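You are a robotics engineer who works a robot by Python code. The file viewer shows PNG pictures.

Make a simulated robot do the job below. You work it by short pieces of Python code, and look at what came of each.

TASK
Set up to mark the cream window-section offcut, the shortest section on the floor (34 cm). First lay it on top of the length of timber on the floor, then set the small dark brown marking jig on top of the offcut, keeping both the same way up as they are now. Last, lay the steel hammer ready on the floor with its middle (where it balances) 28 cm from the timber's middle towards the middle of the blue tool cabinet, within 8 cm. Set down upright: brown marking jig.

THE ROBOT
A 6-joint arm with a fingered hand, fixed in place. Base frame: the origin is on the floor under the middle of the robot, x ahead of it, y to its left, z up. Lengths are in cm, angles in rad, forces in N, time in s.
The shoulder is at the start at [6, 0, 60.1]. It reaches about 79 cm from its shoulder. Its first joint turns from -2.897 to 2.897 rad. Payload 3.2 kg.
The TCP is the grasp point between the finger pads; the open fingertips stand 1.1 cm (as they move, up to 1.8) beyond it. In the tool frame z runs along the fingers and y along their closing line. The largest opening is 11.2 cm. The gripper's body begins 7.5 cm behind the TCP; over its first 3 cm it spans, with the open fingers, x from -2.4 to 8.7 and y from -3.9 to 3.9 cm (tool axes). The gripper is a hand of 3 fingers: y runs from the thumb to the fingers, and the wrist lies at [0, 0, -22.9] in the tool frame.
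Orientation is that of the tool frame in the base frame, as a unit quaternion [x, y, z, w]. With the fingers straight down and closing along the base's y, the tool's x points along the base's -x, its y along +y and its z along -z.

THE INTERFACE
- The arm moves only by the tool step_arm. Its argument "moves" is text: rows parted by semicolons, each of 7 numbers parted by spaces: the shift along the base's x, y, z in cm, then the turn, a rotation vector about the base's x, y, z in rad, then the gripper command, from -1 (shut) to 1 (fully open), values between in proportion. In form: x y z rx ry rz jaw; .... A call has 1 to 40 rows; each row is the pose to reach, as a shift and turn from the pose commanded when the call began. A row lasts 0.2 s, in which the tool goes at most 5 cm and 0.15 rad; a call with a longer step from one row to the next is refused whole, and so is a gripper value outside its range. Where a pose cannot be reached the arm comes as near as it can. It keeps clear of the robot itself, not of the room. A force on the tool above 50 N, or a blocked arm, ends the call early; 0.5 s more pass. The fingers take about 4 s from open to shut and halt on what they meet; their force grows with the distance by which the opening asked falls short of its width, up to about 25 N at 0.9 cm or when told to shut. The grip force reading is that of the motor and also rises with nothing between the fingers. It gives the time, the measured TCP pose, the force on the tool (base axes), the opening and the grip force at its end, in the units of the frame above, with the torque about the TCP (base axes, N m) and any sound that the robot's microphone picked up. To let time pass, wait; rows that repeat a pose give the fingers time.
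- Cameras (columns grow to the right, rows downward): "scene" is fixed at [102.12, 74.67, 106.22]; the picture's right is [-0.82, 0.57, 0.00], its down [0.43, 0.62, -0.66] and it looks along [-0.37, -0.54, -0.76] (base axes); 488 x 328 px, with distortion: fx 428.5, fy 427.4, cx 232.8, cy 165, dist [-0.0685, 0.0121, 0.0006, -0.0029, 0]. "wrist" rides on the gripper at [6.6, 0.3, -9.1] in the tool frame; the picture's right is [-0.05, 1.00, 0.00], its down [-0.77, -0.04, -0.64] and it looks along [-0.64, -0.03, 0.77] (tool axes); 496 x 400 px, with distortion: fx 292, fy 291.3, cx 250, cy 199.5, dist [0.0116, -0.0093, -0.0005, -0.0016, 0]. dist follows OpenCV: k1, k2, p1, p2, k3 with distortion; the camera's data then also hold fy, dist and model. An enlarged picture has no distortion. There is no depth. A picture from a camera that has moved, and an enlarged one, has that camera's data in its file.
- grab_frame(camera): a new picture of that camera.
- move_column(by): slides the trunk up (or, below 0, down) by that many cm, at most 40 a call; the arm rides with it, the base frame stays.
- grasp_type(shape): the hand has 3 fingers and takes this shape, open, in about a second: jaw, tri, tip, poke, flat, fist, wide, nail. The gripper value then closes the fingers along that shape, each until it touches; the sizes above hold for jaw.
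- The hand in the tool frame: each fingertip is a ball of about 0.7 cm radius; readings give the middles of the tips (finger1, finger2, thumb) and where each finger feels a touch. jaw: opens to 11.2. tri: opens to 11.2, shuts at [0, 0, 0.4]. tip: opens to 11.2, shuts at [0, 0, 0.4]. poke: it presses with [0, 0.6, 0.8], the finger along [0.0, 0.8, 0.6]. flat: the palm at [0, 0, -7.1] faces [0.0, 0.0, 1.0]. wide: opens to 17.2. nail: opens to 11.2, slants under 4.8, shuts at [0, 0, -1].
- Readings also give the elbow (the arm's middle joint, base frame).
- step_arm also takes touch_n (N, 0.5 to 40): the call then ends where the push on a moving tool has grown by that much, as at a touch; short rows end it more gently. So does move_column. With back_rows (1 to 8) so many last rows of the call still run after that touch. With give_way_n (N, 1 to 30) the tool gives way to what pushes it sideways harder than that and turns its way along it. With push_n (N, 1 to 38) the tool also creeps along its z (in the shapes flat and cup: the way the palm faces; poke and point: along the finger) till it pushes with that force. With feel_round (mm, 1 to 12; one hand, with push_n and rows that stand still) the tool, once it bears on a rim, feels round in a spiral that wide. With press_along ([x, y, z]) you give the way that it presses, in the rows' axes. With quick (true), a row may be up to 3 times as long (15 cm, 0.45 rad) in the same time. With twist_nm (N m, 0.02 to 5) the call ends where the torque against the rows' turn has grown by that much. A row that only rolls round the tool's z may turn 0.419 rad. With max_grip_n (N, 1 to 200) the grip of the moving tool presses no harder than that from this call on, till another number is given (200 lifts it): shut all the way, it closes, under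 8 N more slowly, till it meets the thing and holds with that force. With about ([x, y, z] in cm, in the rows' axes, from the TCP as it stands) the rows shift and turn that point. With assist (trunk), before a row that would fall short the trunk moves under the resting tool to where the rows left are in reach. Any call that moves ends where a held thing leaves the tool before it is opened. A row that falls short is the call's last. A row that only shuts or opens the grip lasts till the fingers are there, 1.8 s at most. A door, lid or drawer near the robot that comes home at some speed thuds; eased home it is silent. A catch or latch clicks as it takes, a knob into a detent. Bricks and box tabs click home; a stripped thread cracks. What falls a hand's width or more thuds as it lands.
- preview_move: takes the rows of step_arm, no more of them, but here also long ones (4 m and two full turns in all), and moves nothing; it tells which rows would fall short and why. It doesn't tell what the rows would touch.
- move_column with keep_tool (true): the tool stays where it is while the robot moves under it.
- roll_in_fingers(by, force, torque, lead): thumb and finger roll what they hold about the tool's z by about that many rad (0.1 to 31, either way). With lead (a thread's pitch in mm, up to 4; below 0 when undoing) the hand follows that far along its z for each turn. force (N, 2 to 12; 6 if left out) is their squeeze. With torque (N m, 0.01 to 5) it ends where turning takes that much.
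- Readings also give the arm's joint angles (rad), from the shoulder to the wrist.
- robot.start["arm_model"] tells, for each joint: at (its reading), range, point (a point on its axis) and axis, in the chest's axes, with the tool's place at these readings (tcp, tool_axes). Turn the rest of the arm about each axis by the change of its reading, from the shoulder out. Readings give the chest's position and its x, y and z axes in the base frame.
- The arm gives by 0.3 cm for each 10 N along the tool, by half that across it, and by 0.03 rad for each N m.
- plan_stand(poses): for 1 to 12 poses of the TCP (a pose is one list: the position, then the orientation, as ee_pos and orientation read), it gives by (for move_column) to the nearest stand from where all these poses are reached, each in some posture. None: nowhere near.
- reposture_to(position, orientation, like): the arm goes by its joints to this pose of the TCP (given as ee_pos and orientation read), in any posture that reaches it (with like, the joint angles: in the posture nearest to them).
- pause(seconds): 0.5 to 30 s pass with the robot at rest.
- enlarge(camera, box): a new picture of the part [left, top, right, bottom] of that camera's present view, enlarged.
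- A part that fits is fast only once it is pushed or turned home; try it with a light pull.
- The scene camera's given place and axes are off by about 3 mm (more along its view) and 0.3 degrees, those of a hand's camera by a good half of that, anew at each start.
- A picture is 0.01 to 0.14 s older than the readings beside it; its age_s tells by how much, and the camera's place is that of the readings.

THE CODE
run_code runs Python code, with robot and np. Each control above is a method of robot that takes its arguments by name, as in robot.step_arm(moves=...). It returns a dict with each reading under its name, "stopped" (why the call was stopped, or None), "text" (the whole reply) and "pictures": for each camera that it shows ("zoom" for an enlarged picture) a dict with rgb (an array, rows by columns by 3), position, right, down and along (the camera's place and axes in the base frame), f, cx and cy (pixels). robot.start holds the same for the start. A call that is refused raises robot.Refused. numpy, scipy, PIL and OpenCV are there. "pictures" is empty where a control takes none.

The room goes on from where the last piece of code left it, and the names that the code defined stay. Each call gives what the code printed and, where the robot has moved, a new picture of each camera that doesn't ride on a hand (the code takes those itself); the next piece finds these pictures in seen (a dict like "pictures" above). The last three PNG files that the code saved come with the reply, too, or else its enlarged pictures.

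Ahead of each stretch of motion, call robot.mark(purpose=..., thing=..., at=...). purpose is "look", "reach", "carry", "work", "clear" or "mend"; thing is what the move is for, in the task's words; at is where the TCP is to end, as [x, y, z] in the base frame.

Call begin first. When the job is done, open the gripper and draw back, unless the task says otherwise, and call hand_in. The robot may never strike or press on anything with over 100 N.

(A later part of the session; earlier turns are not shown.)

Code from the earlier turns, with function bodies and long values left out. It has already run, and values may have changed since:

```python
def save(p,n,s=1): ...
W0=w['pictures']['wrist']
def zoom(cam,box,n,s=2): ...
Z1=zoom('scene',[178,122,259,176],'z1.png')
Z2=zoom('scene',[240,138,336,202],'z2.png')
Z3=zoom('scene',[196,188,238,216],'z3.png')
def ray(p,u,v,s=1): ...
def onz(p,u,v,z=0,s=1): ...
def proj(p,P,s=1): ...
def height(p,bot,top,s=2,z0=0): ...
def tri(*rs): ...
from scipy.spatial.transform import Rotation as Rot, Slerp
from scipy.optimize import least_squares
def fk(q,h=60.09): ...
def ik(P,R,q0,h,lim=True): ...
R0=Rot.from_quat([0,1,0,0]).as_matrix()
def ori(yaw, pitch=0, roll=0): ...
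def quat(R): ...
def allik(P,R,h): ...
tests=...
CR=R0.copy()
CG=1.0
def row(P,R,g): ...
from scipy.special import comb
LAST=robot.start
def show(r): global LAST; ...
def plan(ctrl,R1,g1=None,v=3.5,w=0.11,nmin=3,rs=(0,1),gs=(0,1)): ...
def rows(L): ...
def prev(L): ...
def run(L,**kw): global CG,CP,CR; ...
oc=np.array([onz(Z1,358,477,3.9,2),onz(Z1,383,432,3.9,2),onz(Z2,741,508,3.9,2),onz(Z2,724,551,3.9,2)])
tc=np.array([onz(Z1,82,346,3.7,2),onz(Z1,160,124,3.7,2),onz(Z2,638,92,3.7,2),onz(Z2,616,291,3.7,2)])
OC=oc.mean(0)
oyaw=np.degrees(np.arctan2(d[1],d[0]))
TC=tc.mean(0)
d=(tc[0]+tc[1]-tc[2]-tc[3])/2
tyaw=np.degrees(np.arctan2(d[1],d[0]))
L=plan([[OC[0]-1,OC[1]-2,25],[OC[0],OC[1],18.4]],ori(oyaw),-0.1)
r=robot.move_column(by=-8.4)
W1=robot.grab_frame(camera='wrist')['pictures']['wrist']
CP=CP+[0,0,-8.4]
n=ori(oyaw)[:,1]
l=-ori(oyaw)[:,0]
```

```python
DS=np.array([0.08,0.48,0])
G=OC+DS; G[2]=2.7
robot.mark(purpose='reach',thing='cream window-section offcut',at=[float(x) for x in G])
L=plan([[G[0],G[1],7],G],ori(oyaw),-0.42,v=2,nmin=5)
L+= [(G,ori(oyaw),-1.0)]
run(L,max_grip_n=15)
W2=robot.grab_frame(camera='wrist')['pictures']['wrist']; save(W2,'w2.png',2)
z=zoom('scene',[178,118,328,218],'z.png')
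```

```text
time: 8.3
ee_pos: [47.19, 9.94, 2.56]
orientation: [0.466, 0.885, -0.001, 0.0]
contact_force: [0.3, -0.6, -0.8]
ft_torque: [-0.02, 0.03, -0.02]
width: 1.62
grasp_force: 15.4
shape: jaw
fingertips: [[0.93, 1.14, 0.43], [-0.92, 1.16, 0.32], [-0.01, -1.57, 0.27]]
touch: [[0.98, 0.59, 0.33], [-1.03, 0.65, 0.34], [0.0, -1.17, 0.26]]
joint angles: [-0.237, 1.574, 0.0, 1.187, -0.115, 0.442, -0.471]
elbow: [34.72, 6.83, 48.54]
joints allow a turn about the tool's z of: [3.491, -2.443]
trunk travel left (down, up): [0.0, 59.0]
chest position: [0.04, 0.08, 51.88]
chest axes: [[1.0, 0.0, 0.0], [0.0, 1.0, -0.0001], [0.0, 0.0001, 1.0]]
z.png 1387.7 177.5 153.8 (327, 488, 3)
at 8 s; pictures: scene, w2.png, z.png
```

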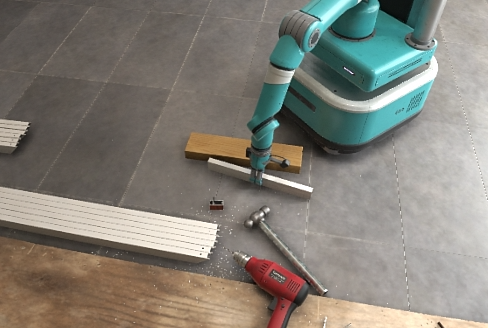

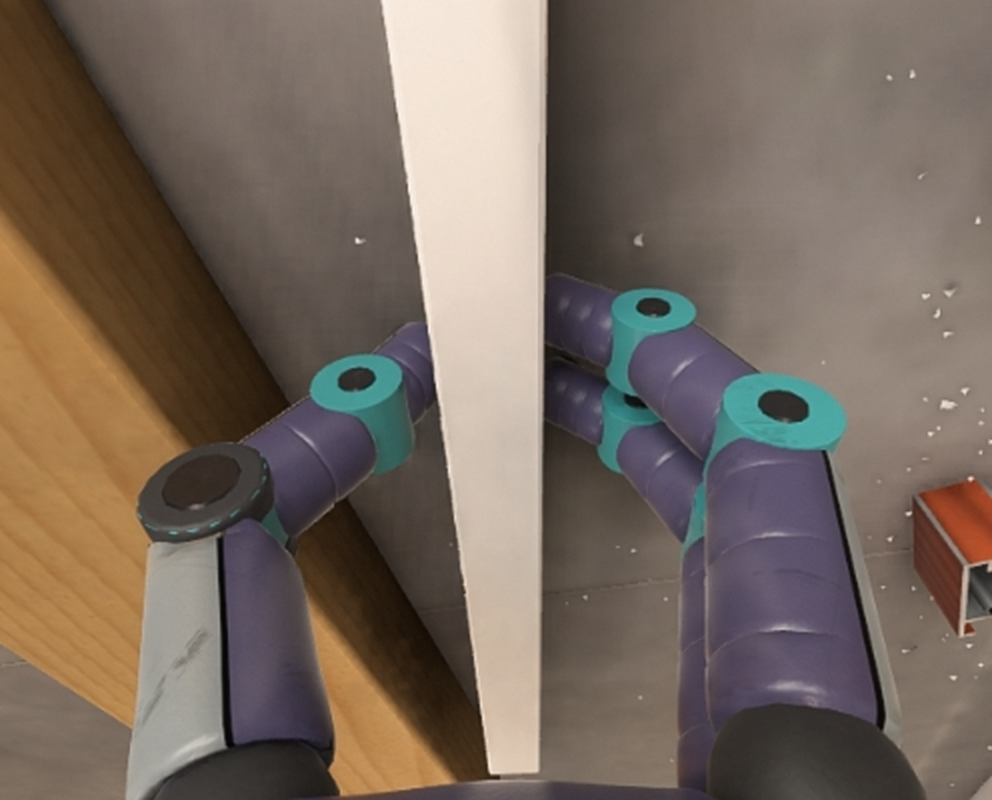

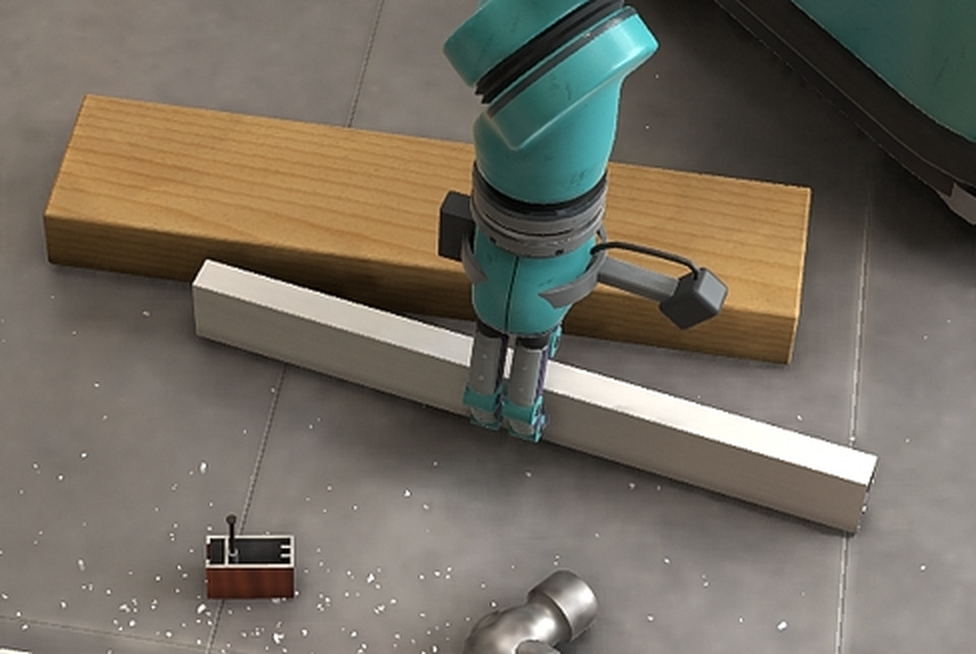

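```python
Rt=ori(tyaw); T=TC+DS+0.25*Rt[:,1]; T[2]=6.3
robot.mark(purpose='carry',thing='cream window-section offcut',at=[float(x) for x in T])
L=plan([[G[0],G[1],9],[G[0],G[1],13],[T[0],T[1],13],[T[0],T[1],7.8]],Rt,v=2,nmin=10,rs=(0.25,0.9))
for x in L: print(x[0])
run(L)
W3=robot.grab_frame(camera='wrist')['pictures']['wrist']; save(W3,'w3.png',2)
z=zoom('scene',[178,108,328,208],'z.png')
```

```text
[47.18  9.89  3.41]
[47.18  9.87  4.56]
[47.16  9.77  5.98]
[47.09  9.48  7.51]
[46.96  8.86  8.96]
[46.73  7.8  10.18]
[46.4   6.3  11.03]
[46.    4.48 11.44]
[45.59  2.57 11.39]
[45.21  0.84 10.92]
[44.93 -0.45 10.14]
[44.76 -1.23  9.22]
[44.69 -1.54  8.37]
[44.68 -1.6   7.8 ]
time: 11.6
ee_pos: [44.68, -1.5, 7.66]
orientation: [0.385, 0.923, 0.001, -0.001]
contact_force: [-0.1, -0.6, -0.9]
ft_torque: [0.0, 0.0, -0.02]
width: 1.62
grasp_force: 14.9
shape: jaw
fingertips: [[0.93, 1.14, 0.43], [-0.92, 1.16, 0.32], [-0.01, -1.57, 0.27]]
touch: [[1.01, 0.58, 0.36], [-1.01, 0.53, 0.42], [-0.04, -1.21, 0.33]]
joint angles: [0.044, 1.342, 0.0, 1.574, -0.051, 0.262, -0.904]
elbow: [35.38, -1.24, 55.09]
joints allow a turn about the tool's z of: [3.84, -2.094]
trunk travel left (down, up): [0.0, 59.0]
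chest position: [0.04, 0.08, 51.88]
chest axes: [[1.0, 0.0, -0.0001], [0.0, 1.0, -0.0001], [0.0001, 0.0001, 1.0]]
z.png 1387.7 177.5 186.6 (327, 488, 3)
at 12 s; pictures: scene, w3.png, z.png
```

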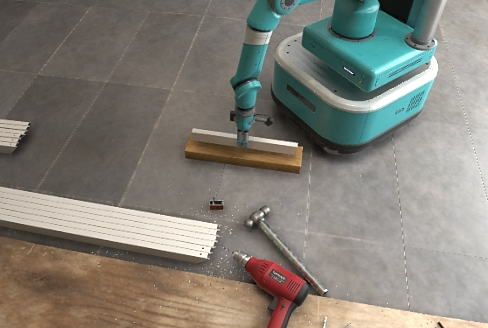

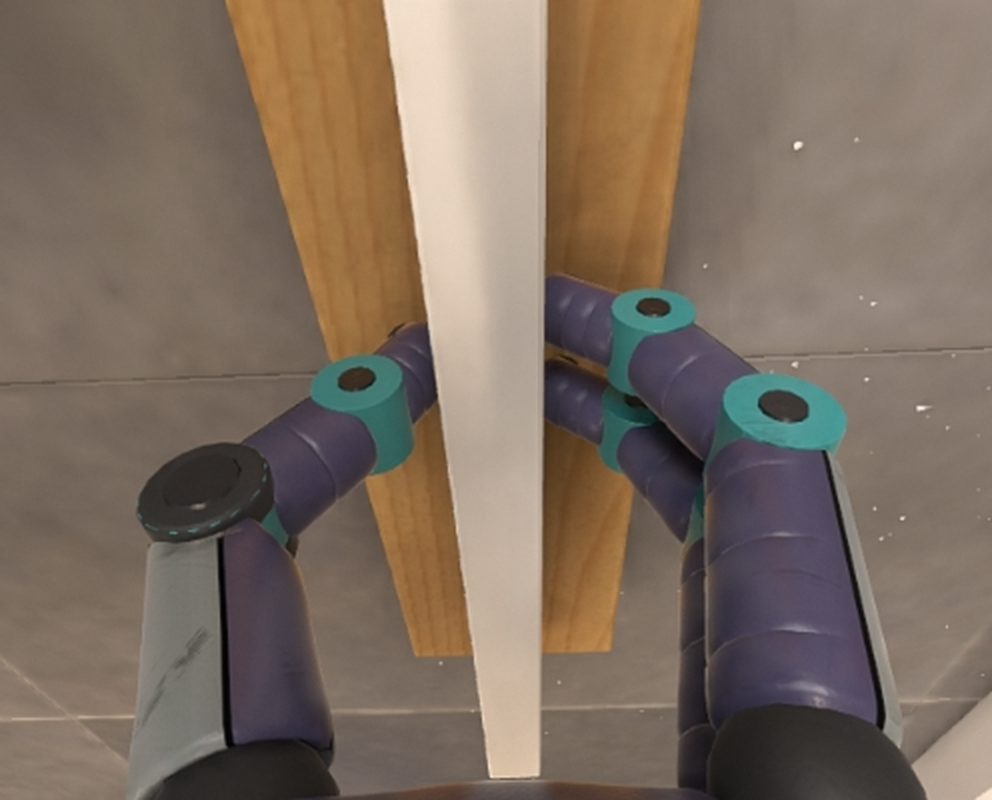

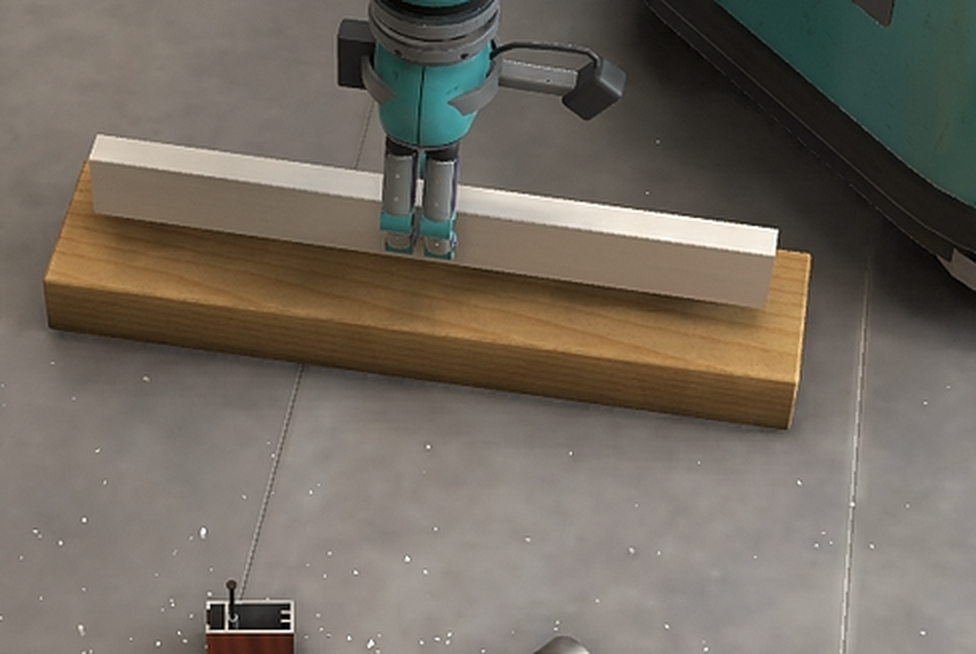

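```python
L=[(np.array([T[0],T[1],z]),Rt,-1.0) for z in (7.35,6.95,6.65,6.45,6.3,6.2,6.1)]
run(L,touch_n=3)
W4=robot.grab_frame(camera='wrist')['pictures']['wrist']; save(W4,'w4.png',2)
z=zoom('scene',[178,108,328,208],'z.png')
```

```text
time: 13.5
ee_pos: [44.64, -1.42, 6.24]
orientation: [0.385, 0.923, 0.001, -0.001]
contact_force: [0.0, 0.1, 0.5]
ft_torque: [-0.01, -0.01, -0.02]
width: 1.62
grasp_force: 15.1
shape: jaw
fingertips: [[0.93, 1.14, 0.43], [-0.92, 1.16, 0.32], [-0.01, -1.57, 0.27]]
touch: [[0.94, 0.6, 0.36], [-0.91, 0.57, 0.34], [0.0, -1.19, 0.33]]
joint angles: [0.04, 1.388, 0.0, 1.534, -0.049, 0.257, -0.901]
elbow: [35.56, -1.17, 53.97]
joints allow a turn about the tool's z of: [3.84, -2.094]
trunk travel left (down, up): [-0.2, 58.8]
chest position: [0.04, 0.08, 51.88]
chest axes: [[1.0, 0.0, 0.0001], [0.0, 1.0, -0.0001], [-0.0001, 0.0001, 1.0]]
stopped in row 7: the force on the tool changed by as much as was asked; the commanded pose now lies on the row's line, as far along as the tool got
z.png 1387.7 177.5 186.6 (327, 488, 3)
at 13 s; pictures: scene, w4.png, z.png
```

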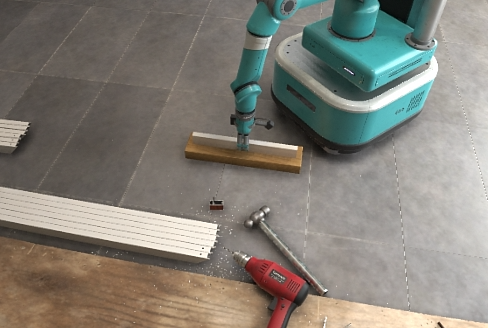

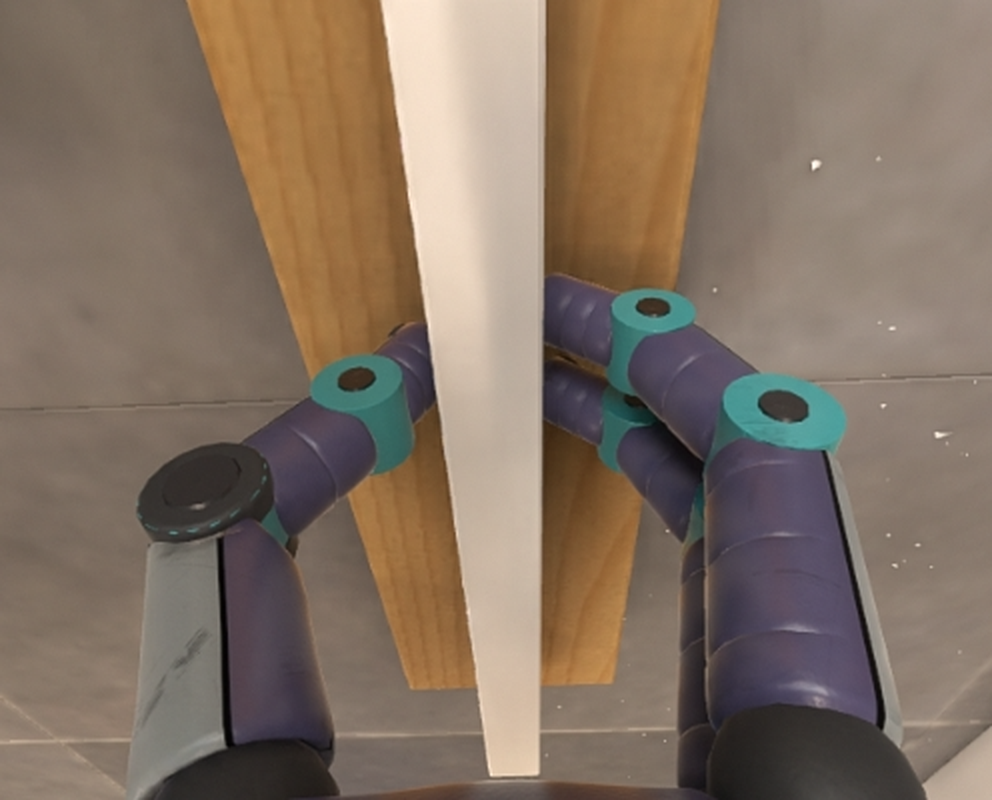

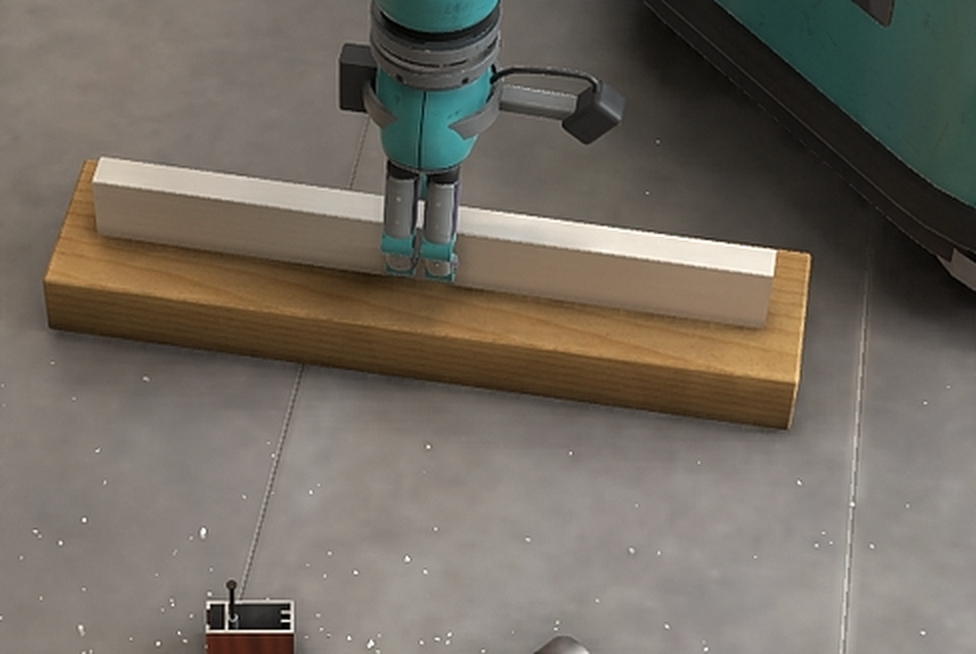

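```python
CP=np.array([T[0],T[1],6.24]); CR=Rt.copy()
jc=np.array([onz(Z3,*q,2.5,2) for q in [(320,401),(634,399),(634,284),(323,286)]])+DS
print(jc,onz(W2,962,567,2.5,2),onz(W2,959,636,2.5,2),onz(W2,914,494,0,2))
JC=jc.mean(0); d=jc[0]+jc[3]-jc[1]-jc[2]; jyaw=np.degrees(np.arctan2(d[1],d[0])); jl=d/np.linalg.norm(d); jn=np.cross([0,0,1],jl); print(JC,jyaw)
print('pin',height(Z3,(416,345),(411,226),z0=2.5))
print(fk(LAST['joint angles'],51.88)[0],LAST['ee_pos'])
for pitch in (30,34,38):
  for yaw in (-28,-24):
    for roll in (4,6,8,10,12):
        R=ori(yaw,pitch,roll); C=JC-0.3*jl; C[2]=1.3; P=C-0.35*R[:,2]+0.15*R[:,1]
        t=robot.preview_move(moves=row(P+[-3,0,8],R,0)+'; '+row(P,R,0))['text']
        print(pitch,yaw,roll,round(np.linalg.norm(P-22.87*R[:,2]-[6,0,51.88]),2),t[:110].split('\n')[0])
```

```text
[[65.64 10.22  2.5 ]
 [62.32 12.48  2.5 ]
 [61.31 10.97  2.5 ]
 [64.63  8.72  2.5 ]] [61.04 10.82  2.5 ] [64.35  8.69  2.5 ] [61.09 10.88  0.  ]
[63.48 10.6   2.5 ] -34.194040758295806
pin (array([64.07,  9.7 ,  2.5 ]), array([64.05,  9.71,  5.05]))
[44.61 -1.47  6.3 ] [44.64, -1.42, 6.24]
30 -28 4 57.54 would fall short: row 2 (row 2: the arm is stretched; short by 2.0 cm and 0.0 rad; no clear posture reaches th
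30 -28 6 57.15 would fall short: row 2 (row 2: joint 2 at its end (1 is at the shoulder); short by 1.4 cm and 0.0 rad; no cle
30 -28 8 56.77 would fall short: row 2 (row 2: joint 2 at its end (1 is at the shoulder); short by 0.9 cm and 0.0 rad; no cle
30 -28 10 56.42 would fall short: row 2 (row 2: the arm is stretched; short by 0.5 cm and 0.0 rad; no clear posture reaches th
30 -28 12 56.09 every row is in reach
30 -24 4 57.12 would fall short: row 2 (row 2: the arm is stretched; short by 1.4 cm and 0.0 rad; no clear posture reaches th
30 -24 6 56.76 would fall short: row 2 (row 2: the arm is stretched; short by 0.9 cm and 0.0 rad; no clear posture reaches th
30 -24 8 56.43 would fall short: row 2 (row 2: the arm is stretched; short by 0.5 cm and 0.0 rad; no clear posture reaches th
30 -24 10 56.11 every row is in reach
30 -24 12 55.82 every row is in reach
34 -28 4 57.24 would fall short: row 2 (row 2: joint 2 at its end (1 is at the shoulder); short by 1.5 cm and 0.0 rad; no cle
34 -28 6 56.87 would fall short: row 2 (row 2: the arm is stretched; short by 1.1 cm and 0.0 rad; no clear posture reaches th
34 -28 8 56.51 would fall short: row 2 (row 2: joint 2 at its end (1 is at the shoulder); short by 0.6 cm and 0.0 rad; no cle
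34 -28 10 56.17 every row is in reach
34 -28 12 55.85 every row is in reach
34 -24 4 56.76 would fall short: row 2 (row 2: the arm is stretched; short by 0.9 cm and 0.0 rad; no clear posture reaches th
34 -24 6 56.42 would fall short: row 2 (row 2: joint 2 at its end (1 is at the shoulder); short by 0.4 cm and 0.0 rad; no cle
34 -24 8 56.09 every row is in reach
34 -24 10 55.79 every row is in reach
34 -24 12 55.51 every row is in reach
38 -28 4 57.08 would fall short: row 2 (row 2: joint 2 at its end (1 is at the shoulder); short by 1.2 cm and 0.0 rad; no cle
38 -28 6 56.72 would fall short: row 2 (row 2: joint 2 at its end (1 is at the shoulder); short by 0.8 cm and 0.0 rad; no cle
38 -28 8 56.38 would fall short: row 2 (row 2: joint 2 at its end (1 is at the shoulder); short by 0.4 cm and 0.0 rad; no cle
38 -28 10 56.06 every row is in reach
38 -28 12 55.75 every row is in reach
38 -24 4 56.54 would fall short: row 2 (row 2: joint 2 at its end (1 is at the shoulder); short by 0.6 cm and 0.0 rad; no cle
38 -24 6 56.21 every row is in reach
38 -24 8 55.9 every row is in reach
38 -24 10 55.61 every row is in reach
38 -24 12 55.34 every row is in reach
at 13 s; pictures: scene
```

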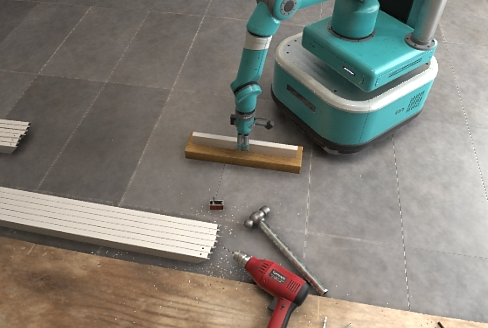

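```python
def jpath(L,h=51.88):
    q=np.array(LAST['joint angles'])
    for P,R,g in L:
        q,e=ik(np.array(P),R,q,h); print(np.array(P),q,round(e,2))
Rj=ori(-23,35,9); C=JC-0.3*jl+[-0.12,-0.05,0]; C[2]=1.35; PJ=C-0.35*Rj[:,2]+0.15*Rj[:,1]
robot.mark(purpose='clear',thing='cream window-section offcut',at=[float(T[0]),float(T[1]),10.5])
p0=CP.copy()
L=[(p0,Rt,-0.55),(p0+[0,0,0.3],Rt,-0.45),(p0+[0,0,1.2],Rt,-0.35),(p0+[0,0,2.6],Rt,-0.25),(p0+[0,0,4.3],Rt,-0.2)]
run(L)
pre=PJ+[-1.5,0.6,5.5]
L=plan([CP+[1,1,5],pre+[-4,-1,7],pre],Rj,-0.2,v=3,w=0.09,rs=(0.08,1)); prev(L); jpath(L)
robot.mark(purpose='reach',thing='brown marking jig',at=[float(x) for x in PJ])
run(L)
W5=robot.grab_frame(camera='wrist')['pictures']['wrist']; save(W5,'w5.png',2)
z=zoom('scene',[168,118,328,228],'z.png')
```

```text
time: 15.6
ee_pos: [44.65, -1.5, 10.5]
orientation: [0.385, 0.923, 0.001, -0.001]
contact_force: [0.2, -0.2, -0.1]
ft_torque: [0.01, 0.0, 0.02]
width: 4.5
grasp_force: 0.0
shape: jaw
fingertips: [[0.99, 2.89, 0.47], [-1.02, 2.91, 0.36], [0.03, -2.96, 0.29]]
joint angles: [0.04, 1.25, 0.0, 1.649, -0.058, 0.283, -0.904]
elbow: [34.99, -0.98, 58.1]
joints allow a turn about the tool's z of: [3.84, -2.094]
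trunk travel left (down, up): [-0.2, 58.8]
chest position: [0.04, 0.08, 51.88]
chest axes: [[1.0, 0.0, 0.0], [0.0, 1.0, -0.0001], [0.0, 0.0001, 1.0]]
13 rows: every row is in reach
fingertips at the last pose, as now bent (base frame): [[62.0, 14.6, 6.8], [63.5, 13.8, 7.9], [60.4, 8.9, 6.5]]
[44.81 -1.47 11.  ] [ 0.04  1.24  0.    1.65 -0.07  0.29 -0.9 ] 0.0
[45.17 -1.12 11.69] [ 0.03  1.22  0.    1.66 -0.08  0.3  -0.89] 0.0
[45.9  -0.43 12.44] [ 0.    1.19  0.    1.69 -0.15  0.24 -0.79] 0.0
[47.1   0.68 13.08] [-0.04  1.18  0.    1.7  -0.3   0.19 -0.6 ] 0.0
[48.78  2.19 13.46] [-0.09  1.17  0.    1.69 -0.6   0.15 -0.28] 0.0
[50.83  3.99 13.49] [-0.14  1.2   0.    1.64 -1.    0.14  0.14] 0.0
[53.09  5.9  13.11] [-0.19  1.24  0.    1.57 -1.33  0.17  0.46] 0.0
[55.34  7.7  12.35] [-0.24  1.3   0.    1.48 -1.54  0.21  0.65] 0.0
[57.37  9.22 11.29] [-0.27  1.37  0.    1.37 -1.67  0.25  0.75] 0.0
[59.04 10.33 10.07] [-0.29  1.45  0.    1.26 -1.77  0.28  0.81] 0.0
[60.27 11.02  8.84] [-0.31  1.52  0.    1.17 -1.85  0.31  0.85] 0.0
[61.06 11.36  7.81] [-0.32  1.58  0.    1.09 -1.91  0.33  0.88] 0.0
[61.46 11.49  7.16] [-0.32  1.61  0.    1.05 -1.95  0.34  0.9 ] 0.0
time: 18.6
ee_pos: [61.39, 11.71, 7.07]
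orientation: [0.214, 0.927, 0.012, 0.307]
contact_force: [-0.6, -0.5, 0.2]
ft_torque: [-0.03, 0.0, -0.02]
width: 4.5
grasp_force: 0.0
shape: jaw
fingertips: [[0.99, 2.89, 0.47], [-1.02, 2.91, 0.36], [0.03, -2.96, 0.29]]
joint angles: [-0.326, 1.618, 0.0, 1.037, -1.902, 0.347, 0.862]
elbow: [33.53, 9.44, 47.2]
joints allow a turn about the tool's z of: [2.094, -3.84]
trunk travel left (down, up): [-0.2, 58.8]
chest position: [0.04, 0.08, 51.88]
chest axes: [[1.0, 0.0, 0.0], [0.0, 1.0, -0.0001], [0.0, 0.0001, 1.0]]
z.png 1264.7 198.2 139.8 (327, 488, 3)
at 19 s; pictures: scene, w5.png, z.png
```

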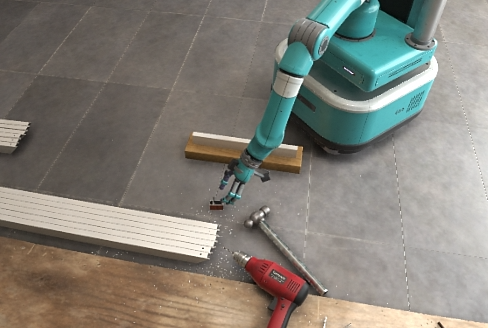

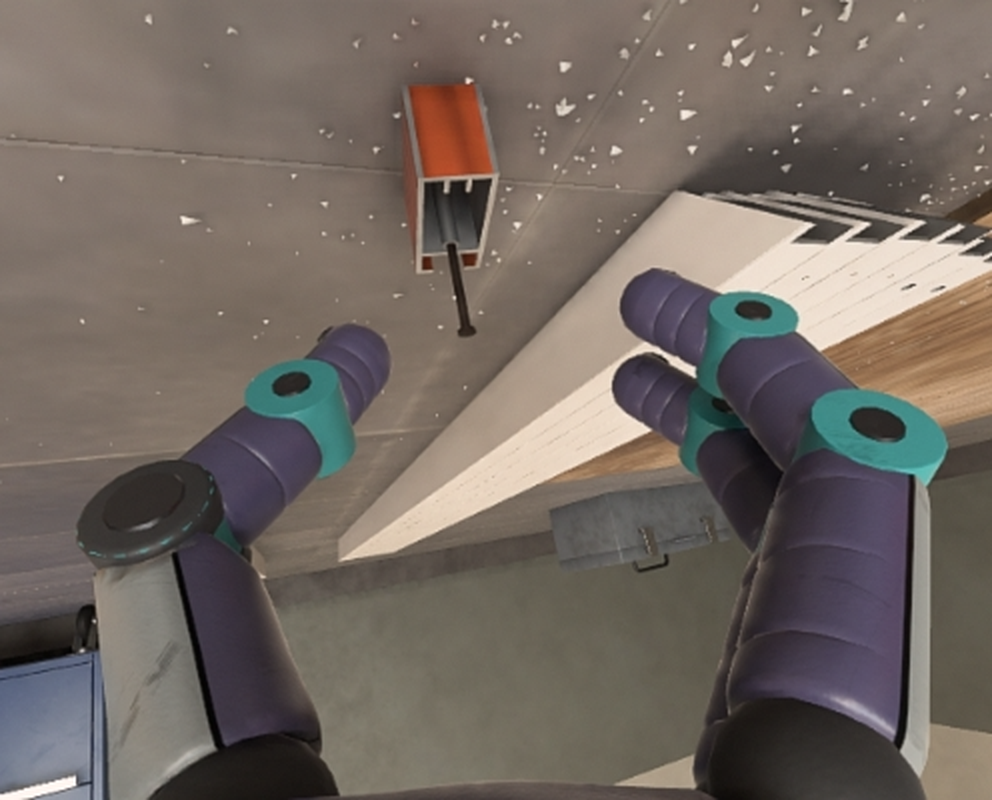

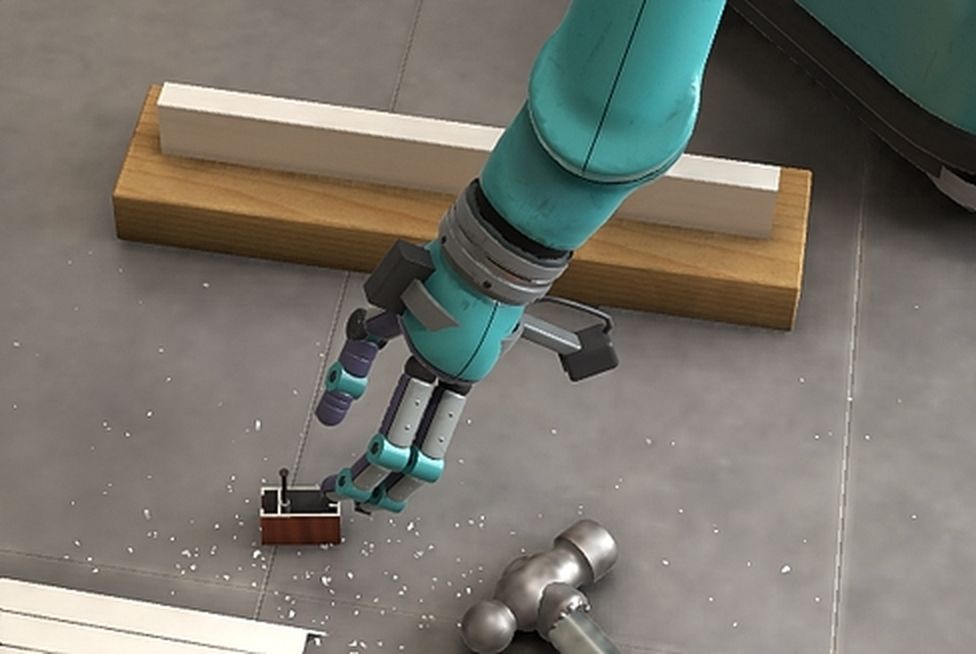

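```python
ZJ=zoom('wrist',[150,35,300,175],'zj.png')
ZC0=zoom('wrist',[0,290,120,400],'zc.png')
for q in [(415,177),(499,173),(417,273),(480,268)]: print(onz(W5,*q,2.5,2))
for q in [(402,87),(481,83)]: print(onz(W5,*q,0,2))
print(tri(ray(W5,415,177,2),ray(W2,962,567,2)),tri(ray(W5,417,273,2),ray(W2,959,636,2)))
o,d=ray(W5,100,655,2); print(o,d,np.degrees(np.arctan2(d[1],d[0])), onz(W5,87,606,0,2))
```

```text
zj.png 822.6 317.8 463.0 (394, 496, 3)
zc.png 1043.4 914.5 -322.8 (394, 496, 3)
[61.15 10.74  2.5 ]
[62.21 12.27  2.5 ]
[64.62  8.51  2.5 ]
[65.66 10.    2.5 ]
[61.26 10.75  0.  ]
[62.24 12.3   0.  ]
(array([61.21, 10.74,  2.43]), [0.03, 0.03]) (array([64.63,  8.55,  2.44]), [0.07, 0.07])
[51.56 15.69 10.78] [ 0.53 -0.85  0.01] -58.187092400602566 [ 161.38 -167.25    0.  ]
at 19 s; pictures: zj.png, zc.png
```

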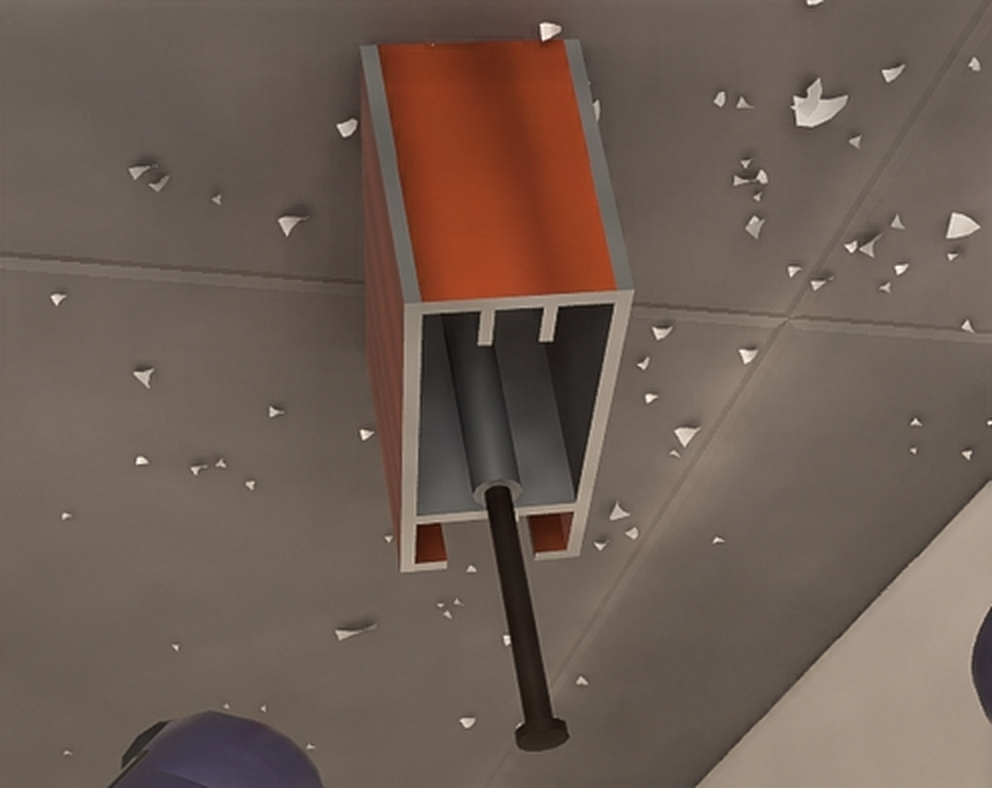

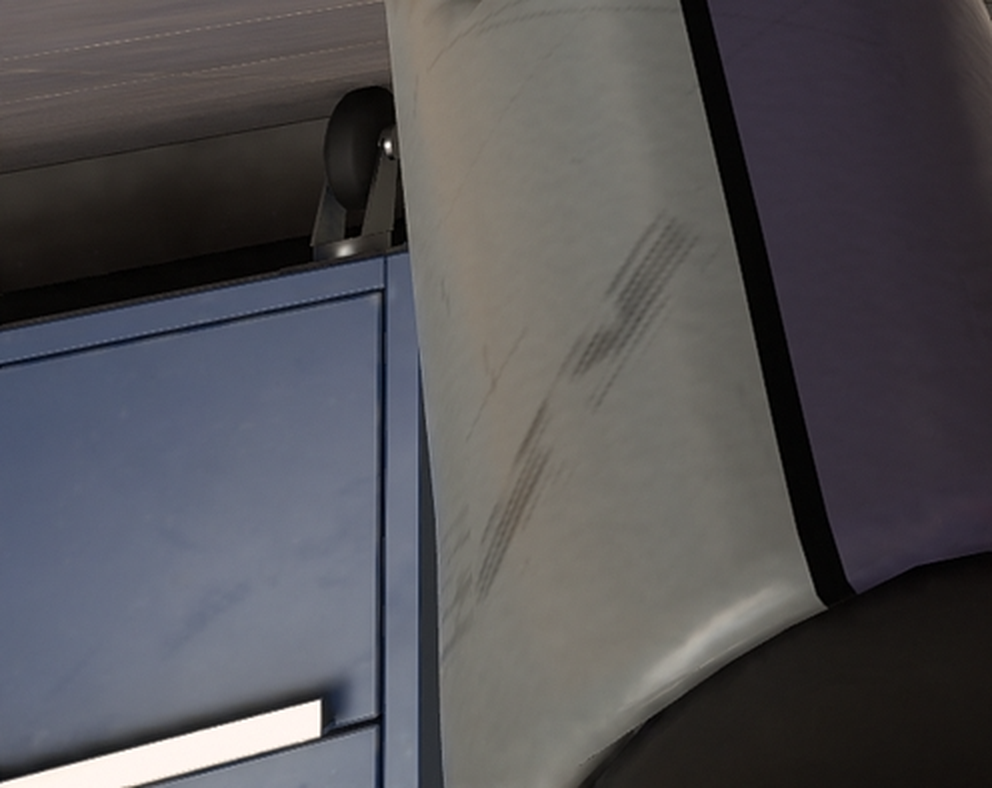

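```python
JC=np.array([63.42,10.38,2.5]); C=JC-0.25*jl; C[2]=1.35; PJ=C-0.35*Rj[:,2]+0.1*Rj[:,1]+[0.03,-0.1,0.06]
robot.mark(purpose='reach',thing='brown marking jig',at=[float(x) for x in PJ])
L=plan([PJ+[-0.2,0.1,2.5],PJ],Rj,-0.42,v=1.3,nmin=6); prev(L)
run(L,touch_n=5)
W6=robot.grab_frame(camera='wrist')['pictures']['wrist']; save(W6,'w6.png',2)
z=zoom('scene',[190,170,280,230],'z.png')
print(PJ)
```

```text
7 rows: every row is in reach
fingertips at the last pose, as now bent (base frame): [[63.7, 13.7, 1.3], [65.1, 12.9, 2.4], [62.0, 7.9, 1.0]]
time: 21.5
ee_pos: [63.02, 10.65, 1.86]
orientation: [0.214, 0.927, 0.012, 0.307]
contact_force: [0.2, 0.3, 0.0]
ft_torque: [0.0, 0.01, 0.02]
width: 3.15
grasp_force: 0.0
shape: jaw
fingertips: [[0.98, 2.21, 0.41], [-0.91, 2.18, 0.39], [0.01, -2.34, 0.28]]
joint angles: [-0.293, 1.93, 0.0, 0.515, -1.239, 0.347, 0.141]
elbow: [31.37, 7.59, 38.24]
joints allow a turn about the tool's z of: [2.793, -3.142]
trunk travel left (down, up): [-0.2, 58.8]
chest position: [0.04, 0.08, 51.88]
chest axes: [[1.0, 0.0, 0.0], [0.0, 1.0, -0.0001], [0.0, 0.0001, 1.0]]
z.png 2318.2 231.5 -26.6 (327, 488, 3)
[63.08 10.55  1.71]
at 22 s; pictures: scene, w6.png, z.png
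```

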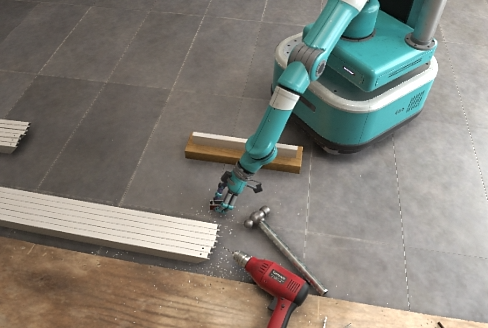

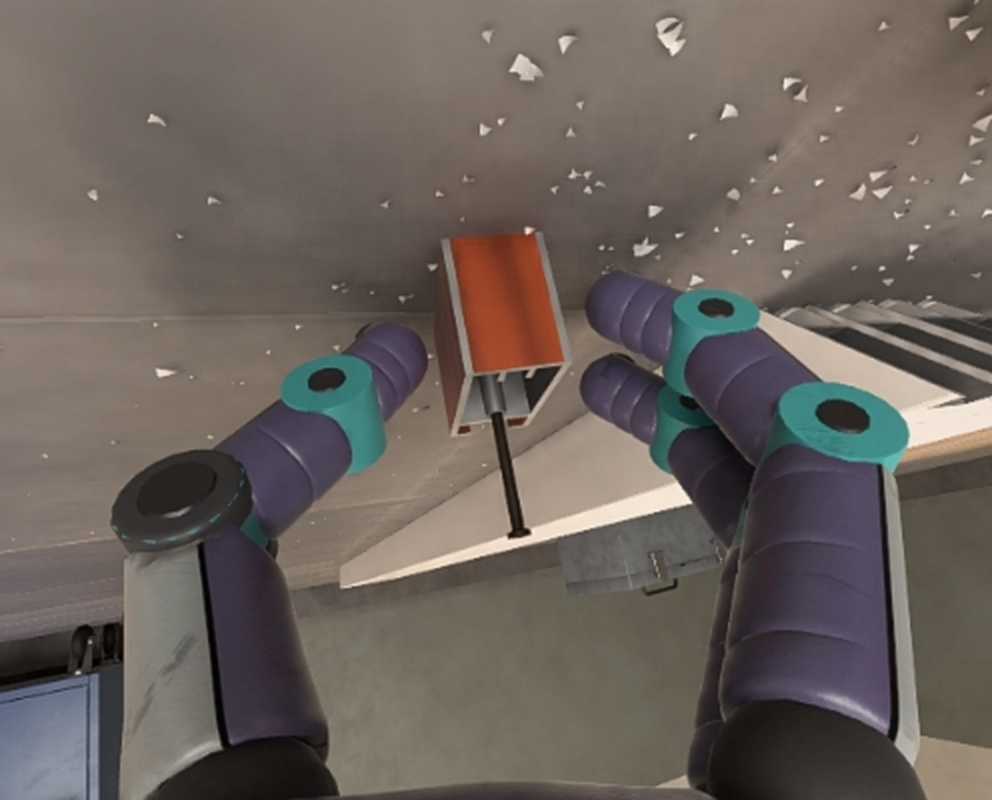

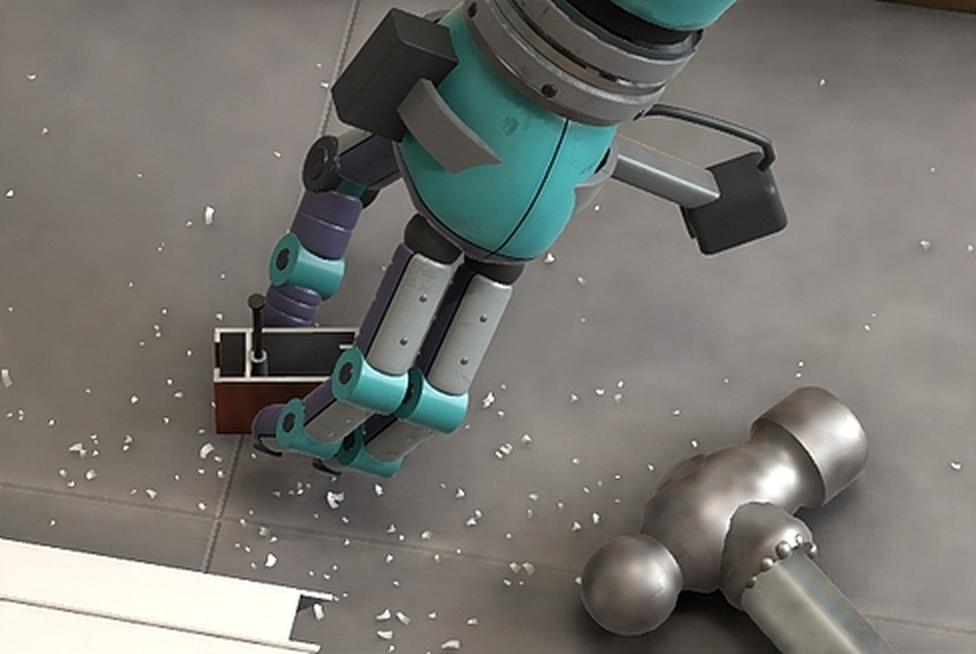

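```python
ZC1=zoom('wrist',[0,290,120,400],'zc.png')
PJ2=PJ+[0,0,-0.25]
run([(PJ2,Rj,-0.5),(PJ2,Rj,-1.0)],max_grip_n=6)
W7=robot.grab_frame(camera='wrist')['pictures']['wrist']; save(W7,'w7.png',2)
z=zoom('scene',[190,180,250,220],'z.png')
```

```text
zc.png 1043.4 914.5 -322.8 (394, 496, 3)
time: 23.2
ee_pos: [63.08, 10.65, 1.53]
orientation: [0.214, 0.927, 0.012, 0.307]
contact_force: [0.5, 0.0, 0.3]
ft_torque: [0.02, -0.01, 0.02]
width: 1.6
grasp_force: 5.7
shape: jaw
fingertips: [[0.97, 1.43, 0.45], [-1.06, 1.45, 0.38], [0.03, -1.5, 0.3]]
touch: [[1.0, 0.9, 0.51], [-1.03, 0.89, 0.31], [0.02, -1.02, 0.34]]
joint angles: [-0.293, 1.96, 0.0, 0.466, -1.182, 0.358, 0.075]
elbow: [31.02, 7.39, 37.47]
joints allow a turn about the tool's z of: [2.967, -3.142]
trunk travel left (down, up): [-0.2, 58.8]
chest position: [0.04, 0.08, 51.88]
chest axes: [[1.0, 0.0, 0.0], [0.0, 1.0, -0.0001], [0.0, 0.0001, 1.0]]
z.png 3482.3 347.8 -121.8 (327, 488, 3)
at 23 s; pictures: scene, zc.png, w7.png, z.png
```

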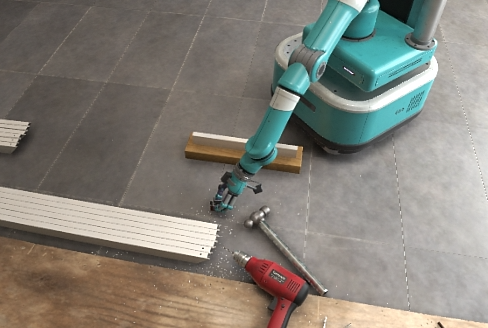

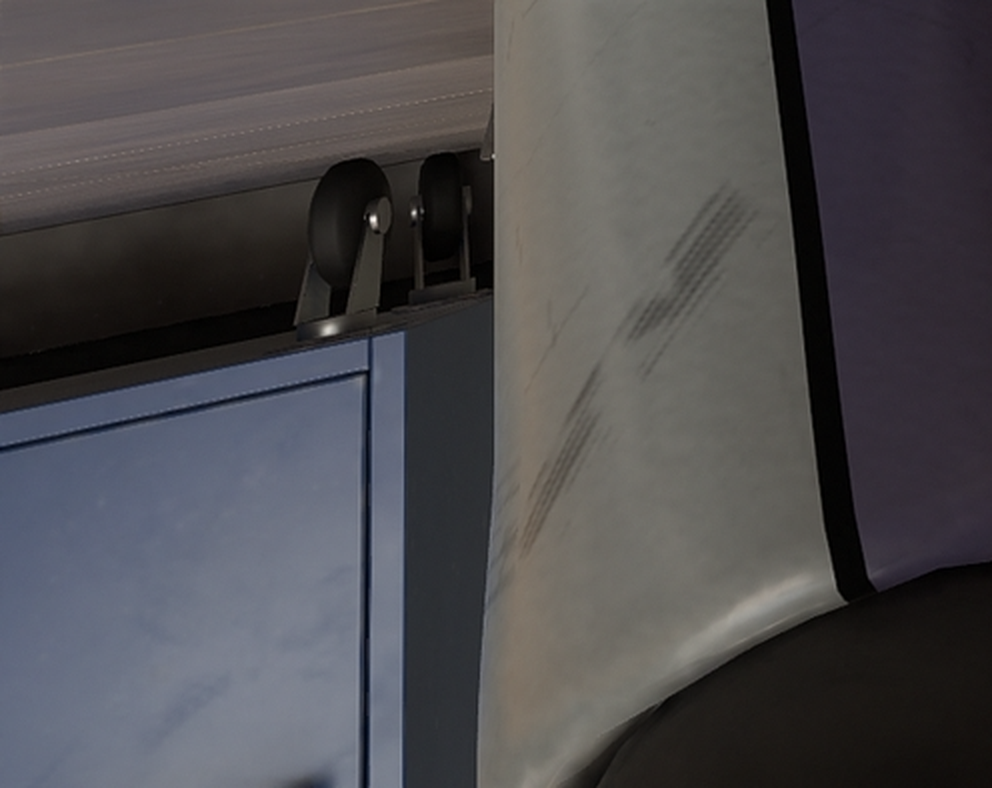

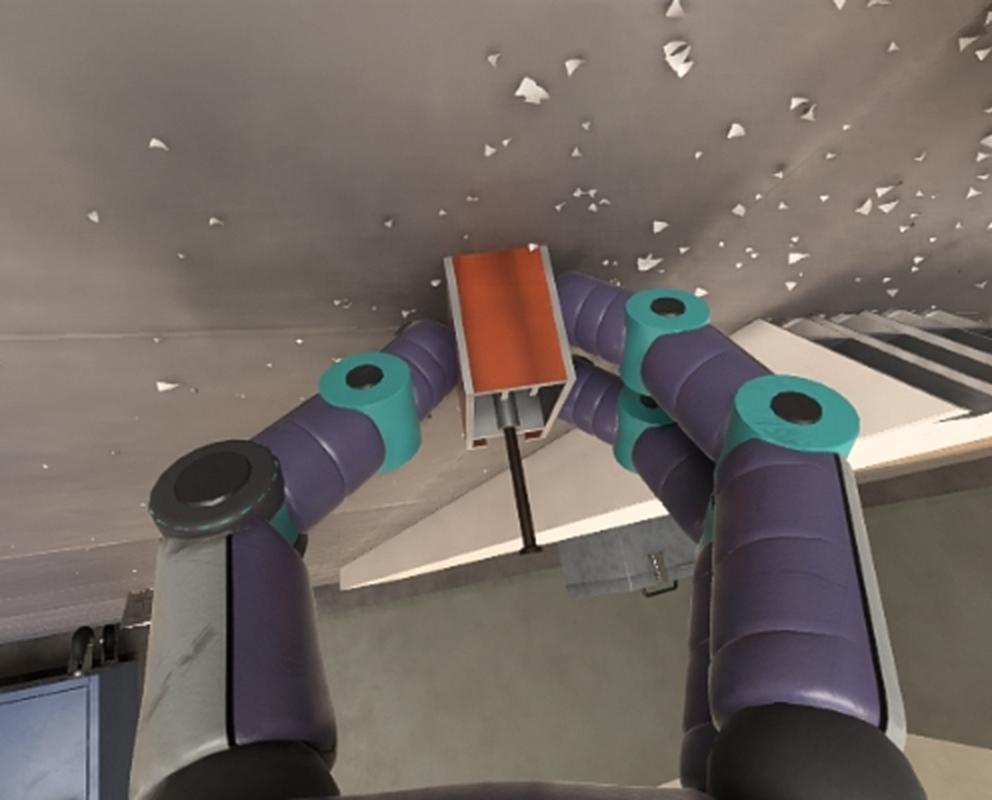

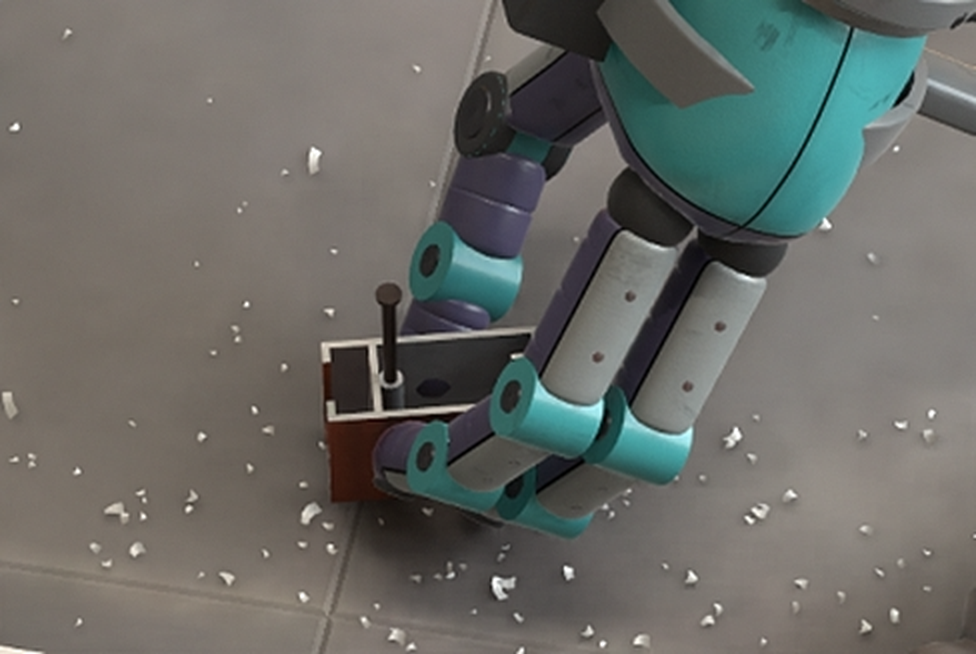

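```python
ZJ7=zoom('wrist',[180,115,330,285],'zj.png')
# jig model: l,n,up; origin bottom centre
a,b,h=2.02,0.915,2.48
JM=np.array([[-a,-b,0],[-a,b,0],[-a,-b,h],[-a,b,h],[a,-b,h],[a,b,h]])
def fitjig(pic,pts,s=2,x0=None,extra=None):
    def f(x):
        R=Rot.from_euler('ZYX',x[3:],degrees=True).as_matrix()
        return np.concatenate([proj(pic,x[:3]+R@m,s)-p for m,p in zip(JM,pts)])
    r=least_squares(f,x0); return r.x,np.abs(r.fun).max()
print(fitjig(ZJ,[(360,46),(580,39),(404,304),(634,289),(400,572),(580,555)],x0=[63.4,10.4,0,-33,0,0]))
x7,e=fitjig(W7,[(443,258),(548,244),(465,393),(576,378),(467,449),(544,438)],x0=[63.4,10.4,0,-33,0,0]); print(x7,e)
OT=np.array([44.43,-1.62,7.58])
Rz=Rot.from_euler('z',-45.3-x7[3],degrees=True).as_matrix()
Rp=Rz@Rj; PP=OT+Rz@(np.array(LAST['ee_pos'])-x7[:3]); print(PP)
L=plan([PJ2+[-0.5,0,7],PJ2+[-4,-2,15],PP+[2,2,8],PP+[0,0,1.6]],Rp,v=3,rs=(0.15,0.95)); prev(L); jpath(L)
```

```text
zj.png 676.0 236.1 195.7 (394, 496, 3)
(array([ 63.39,  10.4 ,   0.06, -33.73,  -0.47,  -0.1 ]), np.float64(1.3286677158628208))
[ 63.45  10.65   0.07 -28.66  -1.08   0.98] 1.307694009176089
[44.08 -1.52  9.04]
16 rows: every row is in reach
fingertips at the last pose, as now bent (base frame): [[44.5, 0.2, 10.0], [45.7, -1.0, 11.1], [43.2, -2.6, 10.2]]
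[63.02 10.54  2.14] [-0.29  1.9   0.    0.58 -1.34  0.33  0.25] 0.0
[62.87 10.5   3.25] [-0.29  1.82  0.    0.71 -1.53  0.31  0.45] 0.0
[62.57 10.36  4.74] [-0.29  1.73  0.    0.86 -1.74  0.31  0.67] 0.0
[62.02 10.08  6.5 ] [-0.29  1.64  0.    1.   -1.92  0.33  0.86] 0.0
[61.12  9.59  8.39] [-0.29  1.55  0.    1.15 -2.06  0.36  1.02] 0.0
[59.83  8.84 10.27] [-0.29  1.46  0.    1.3  -2.19  0.41  1.16] 0.0
[58.1   7.81 11.96] [-0.29  1.37  0.    1.46 -2.32  0.46  1.29] 0.0
[56.02  6.53 13.3 ] [-0.28  1.3   0.    1.61 -2.43  0.52  1.41] 0.0
[53.69  5.07 14.19] [-0.27  1.25  0.    1.75 -2.54  0.6   1.52] 0.0
[51.31  3.55 14.57] [-0.25  1.22  0.    1.87 -2.64  0.67  1.6 ] 0.0
[49.09  2.1  14.44] [-0.23  1.21  0.    1.96 -2.73  0.76  1.67] 0.0
[47.2   0.83 13.88] [-0.22  1.22  0.    2.02 -2.79  0.83  1.72] 0.0
[45.77 -0.17 13.04] [-0.2   1.25  0.    2.05 -2.84  0.89  1.75] 0.0
[44.83 -0.87 12.09] [-0.19  1.29  0.    2.06 -2.86  0.93  1.77] 0.01
[44.31 -1.3  11.23] [-0.19  1.32  0.    2.05 -2.86  0.95  1.77] 0.21
[44.08 -1.52 10.64] [-0.19  1.34  0.    2.04 -2.86  0.96  1.77] 0.33
at 23 s; pictures: scene, zj.png
```

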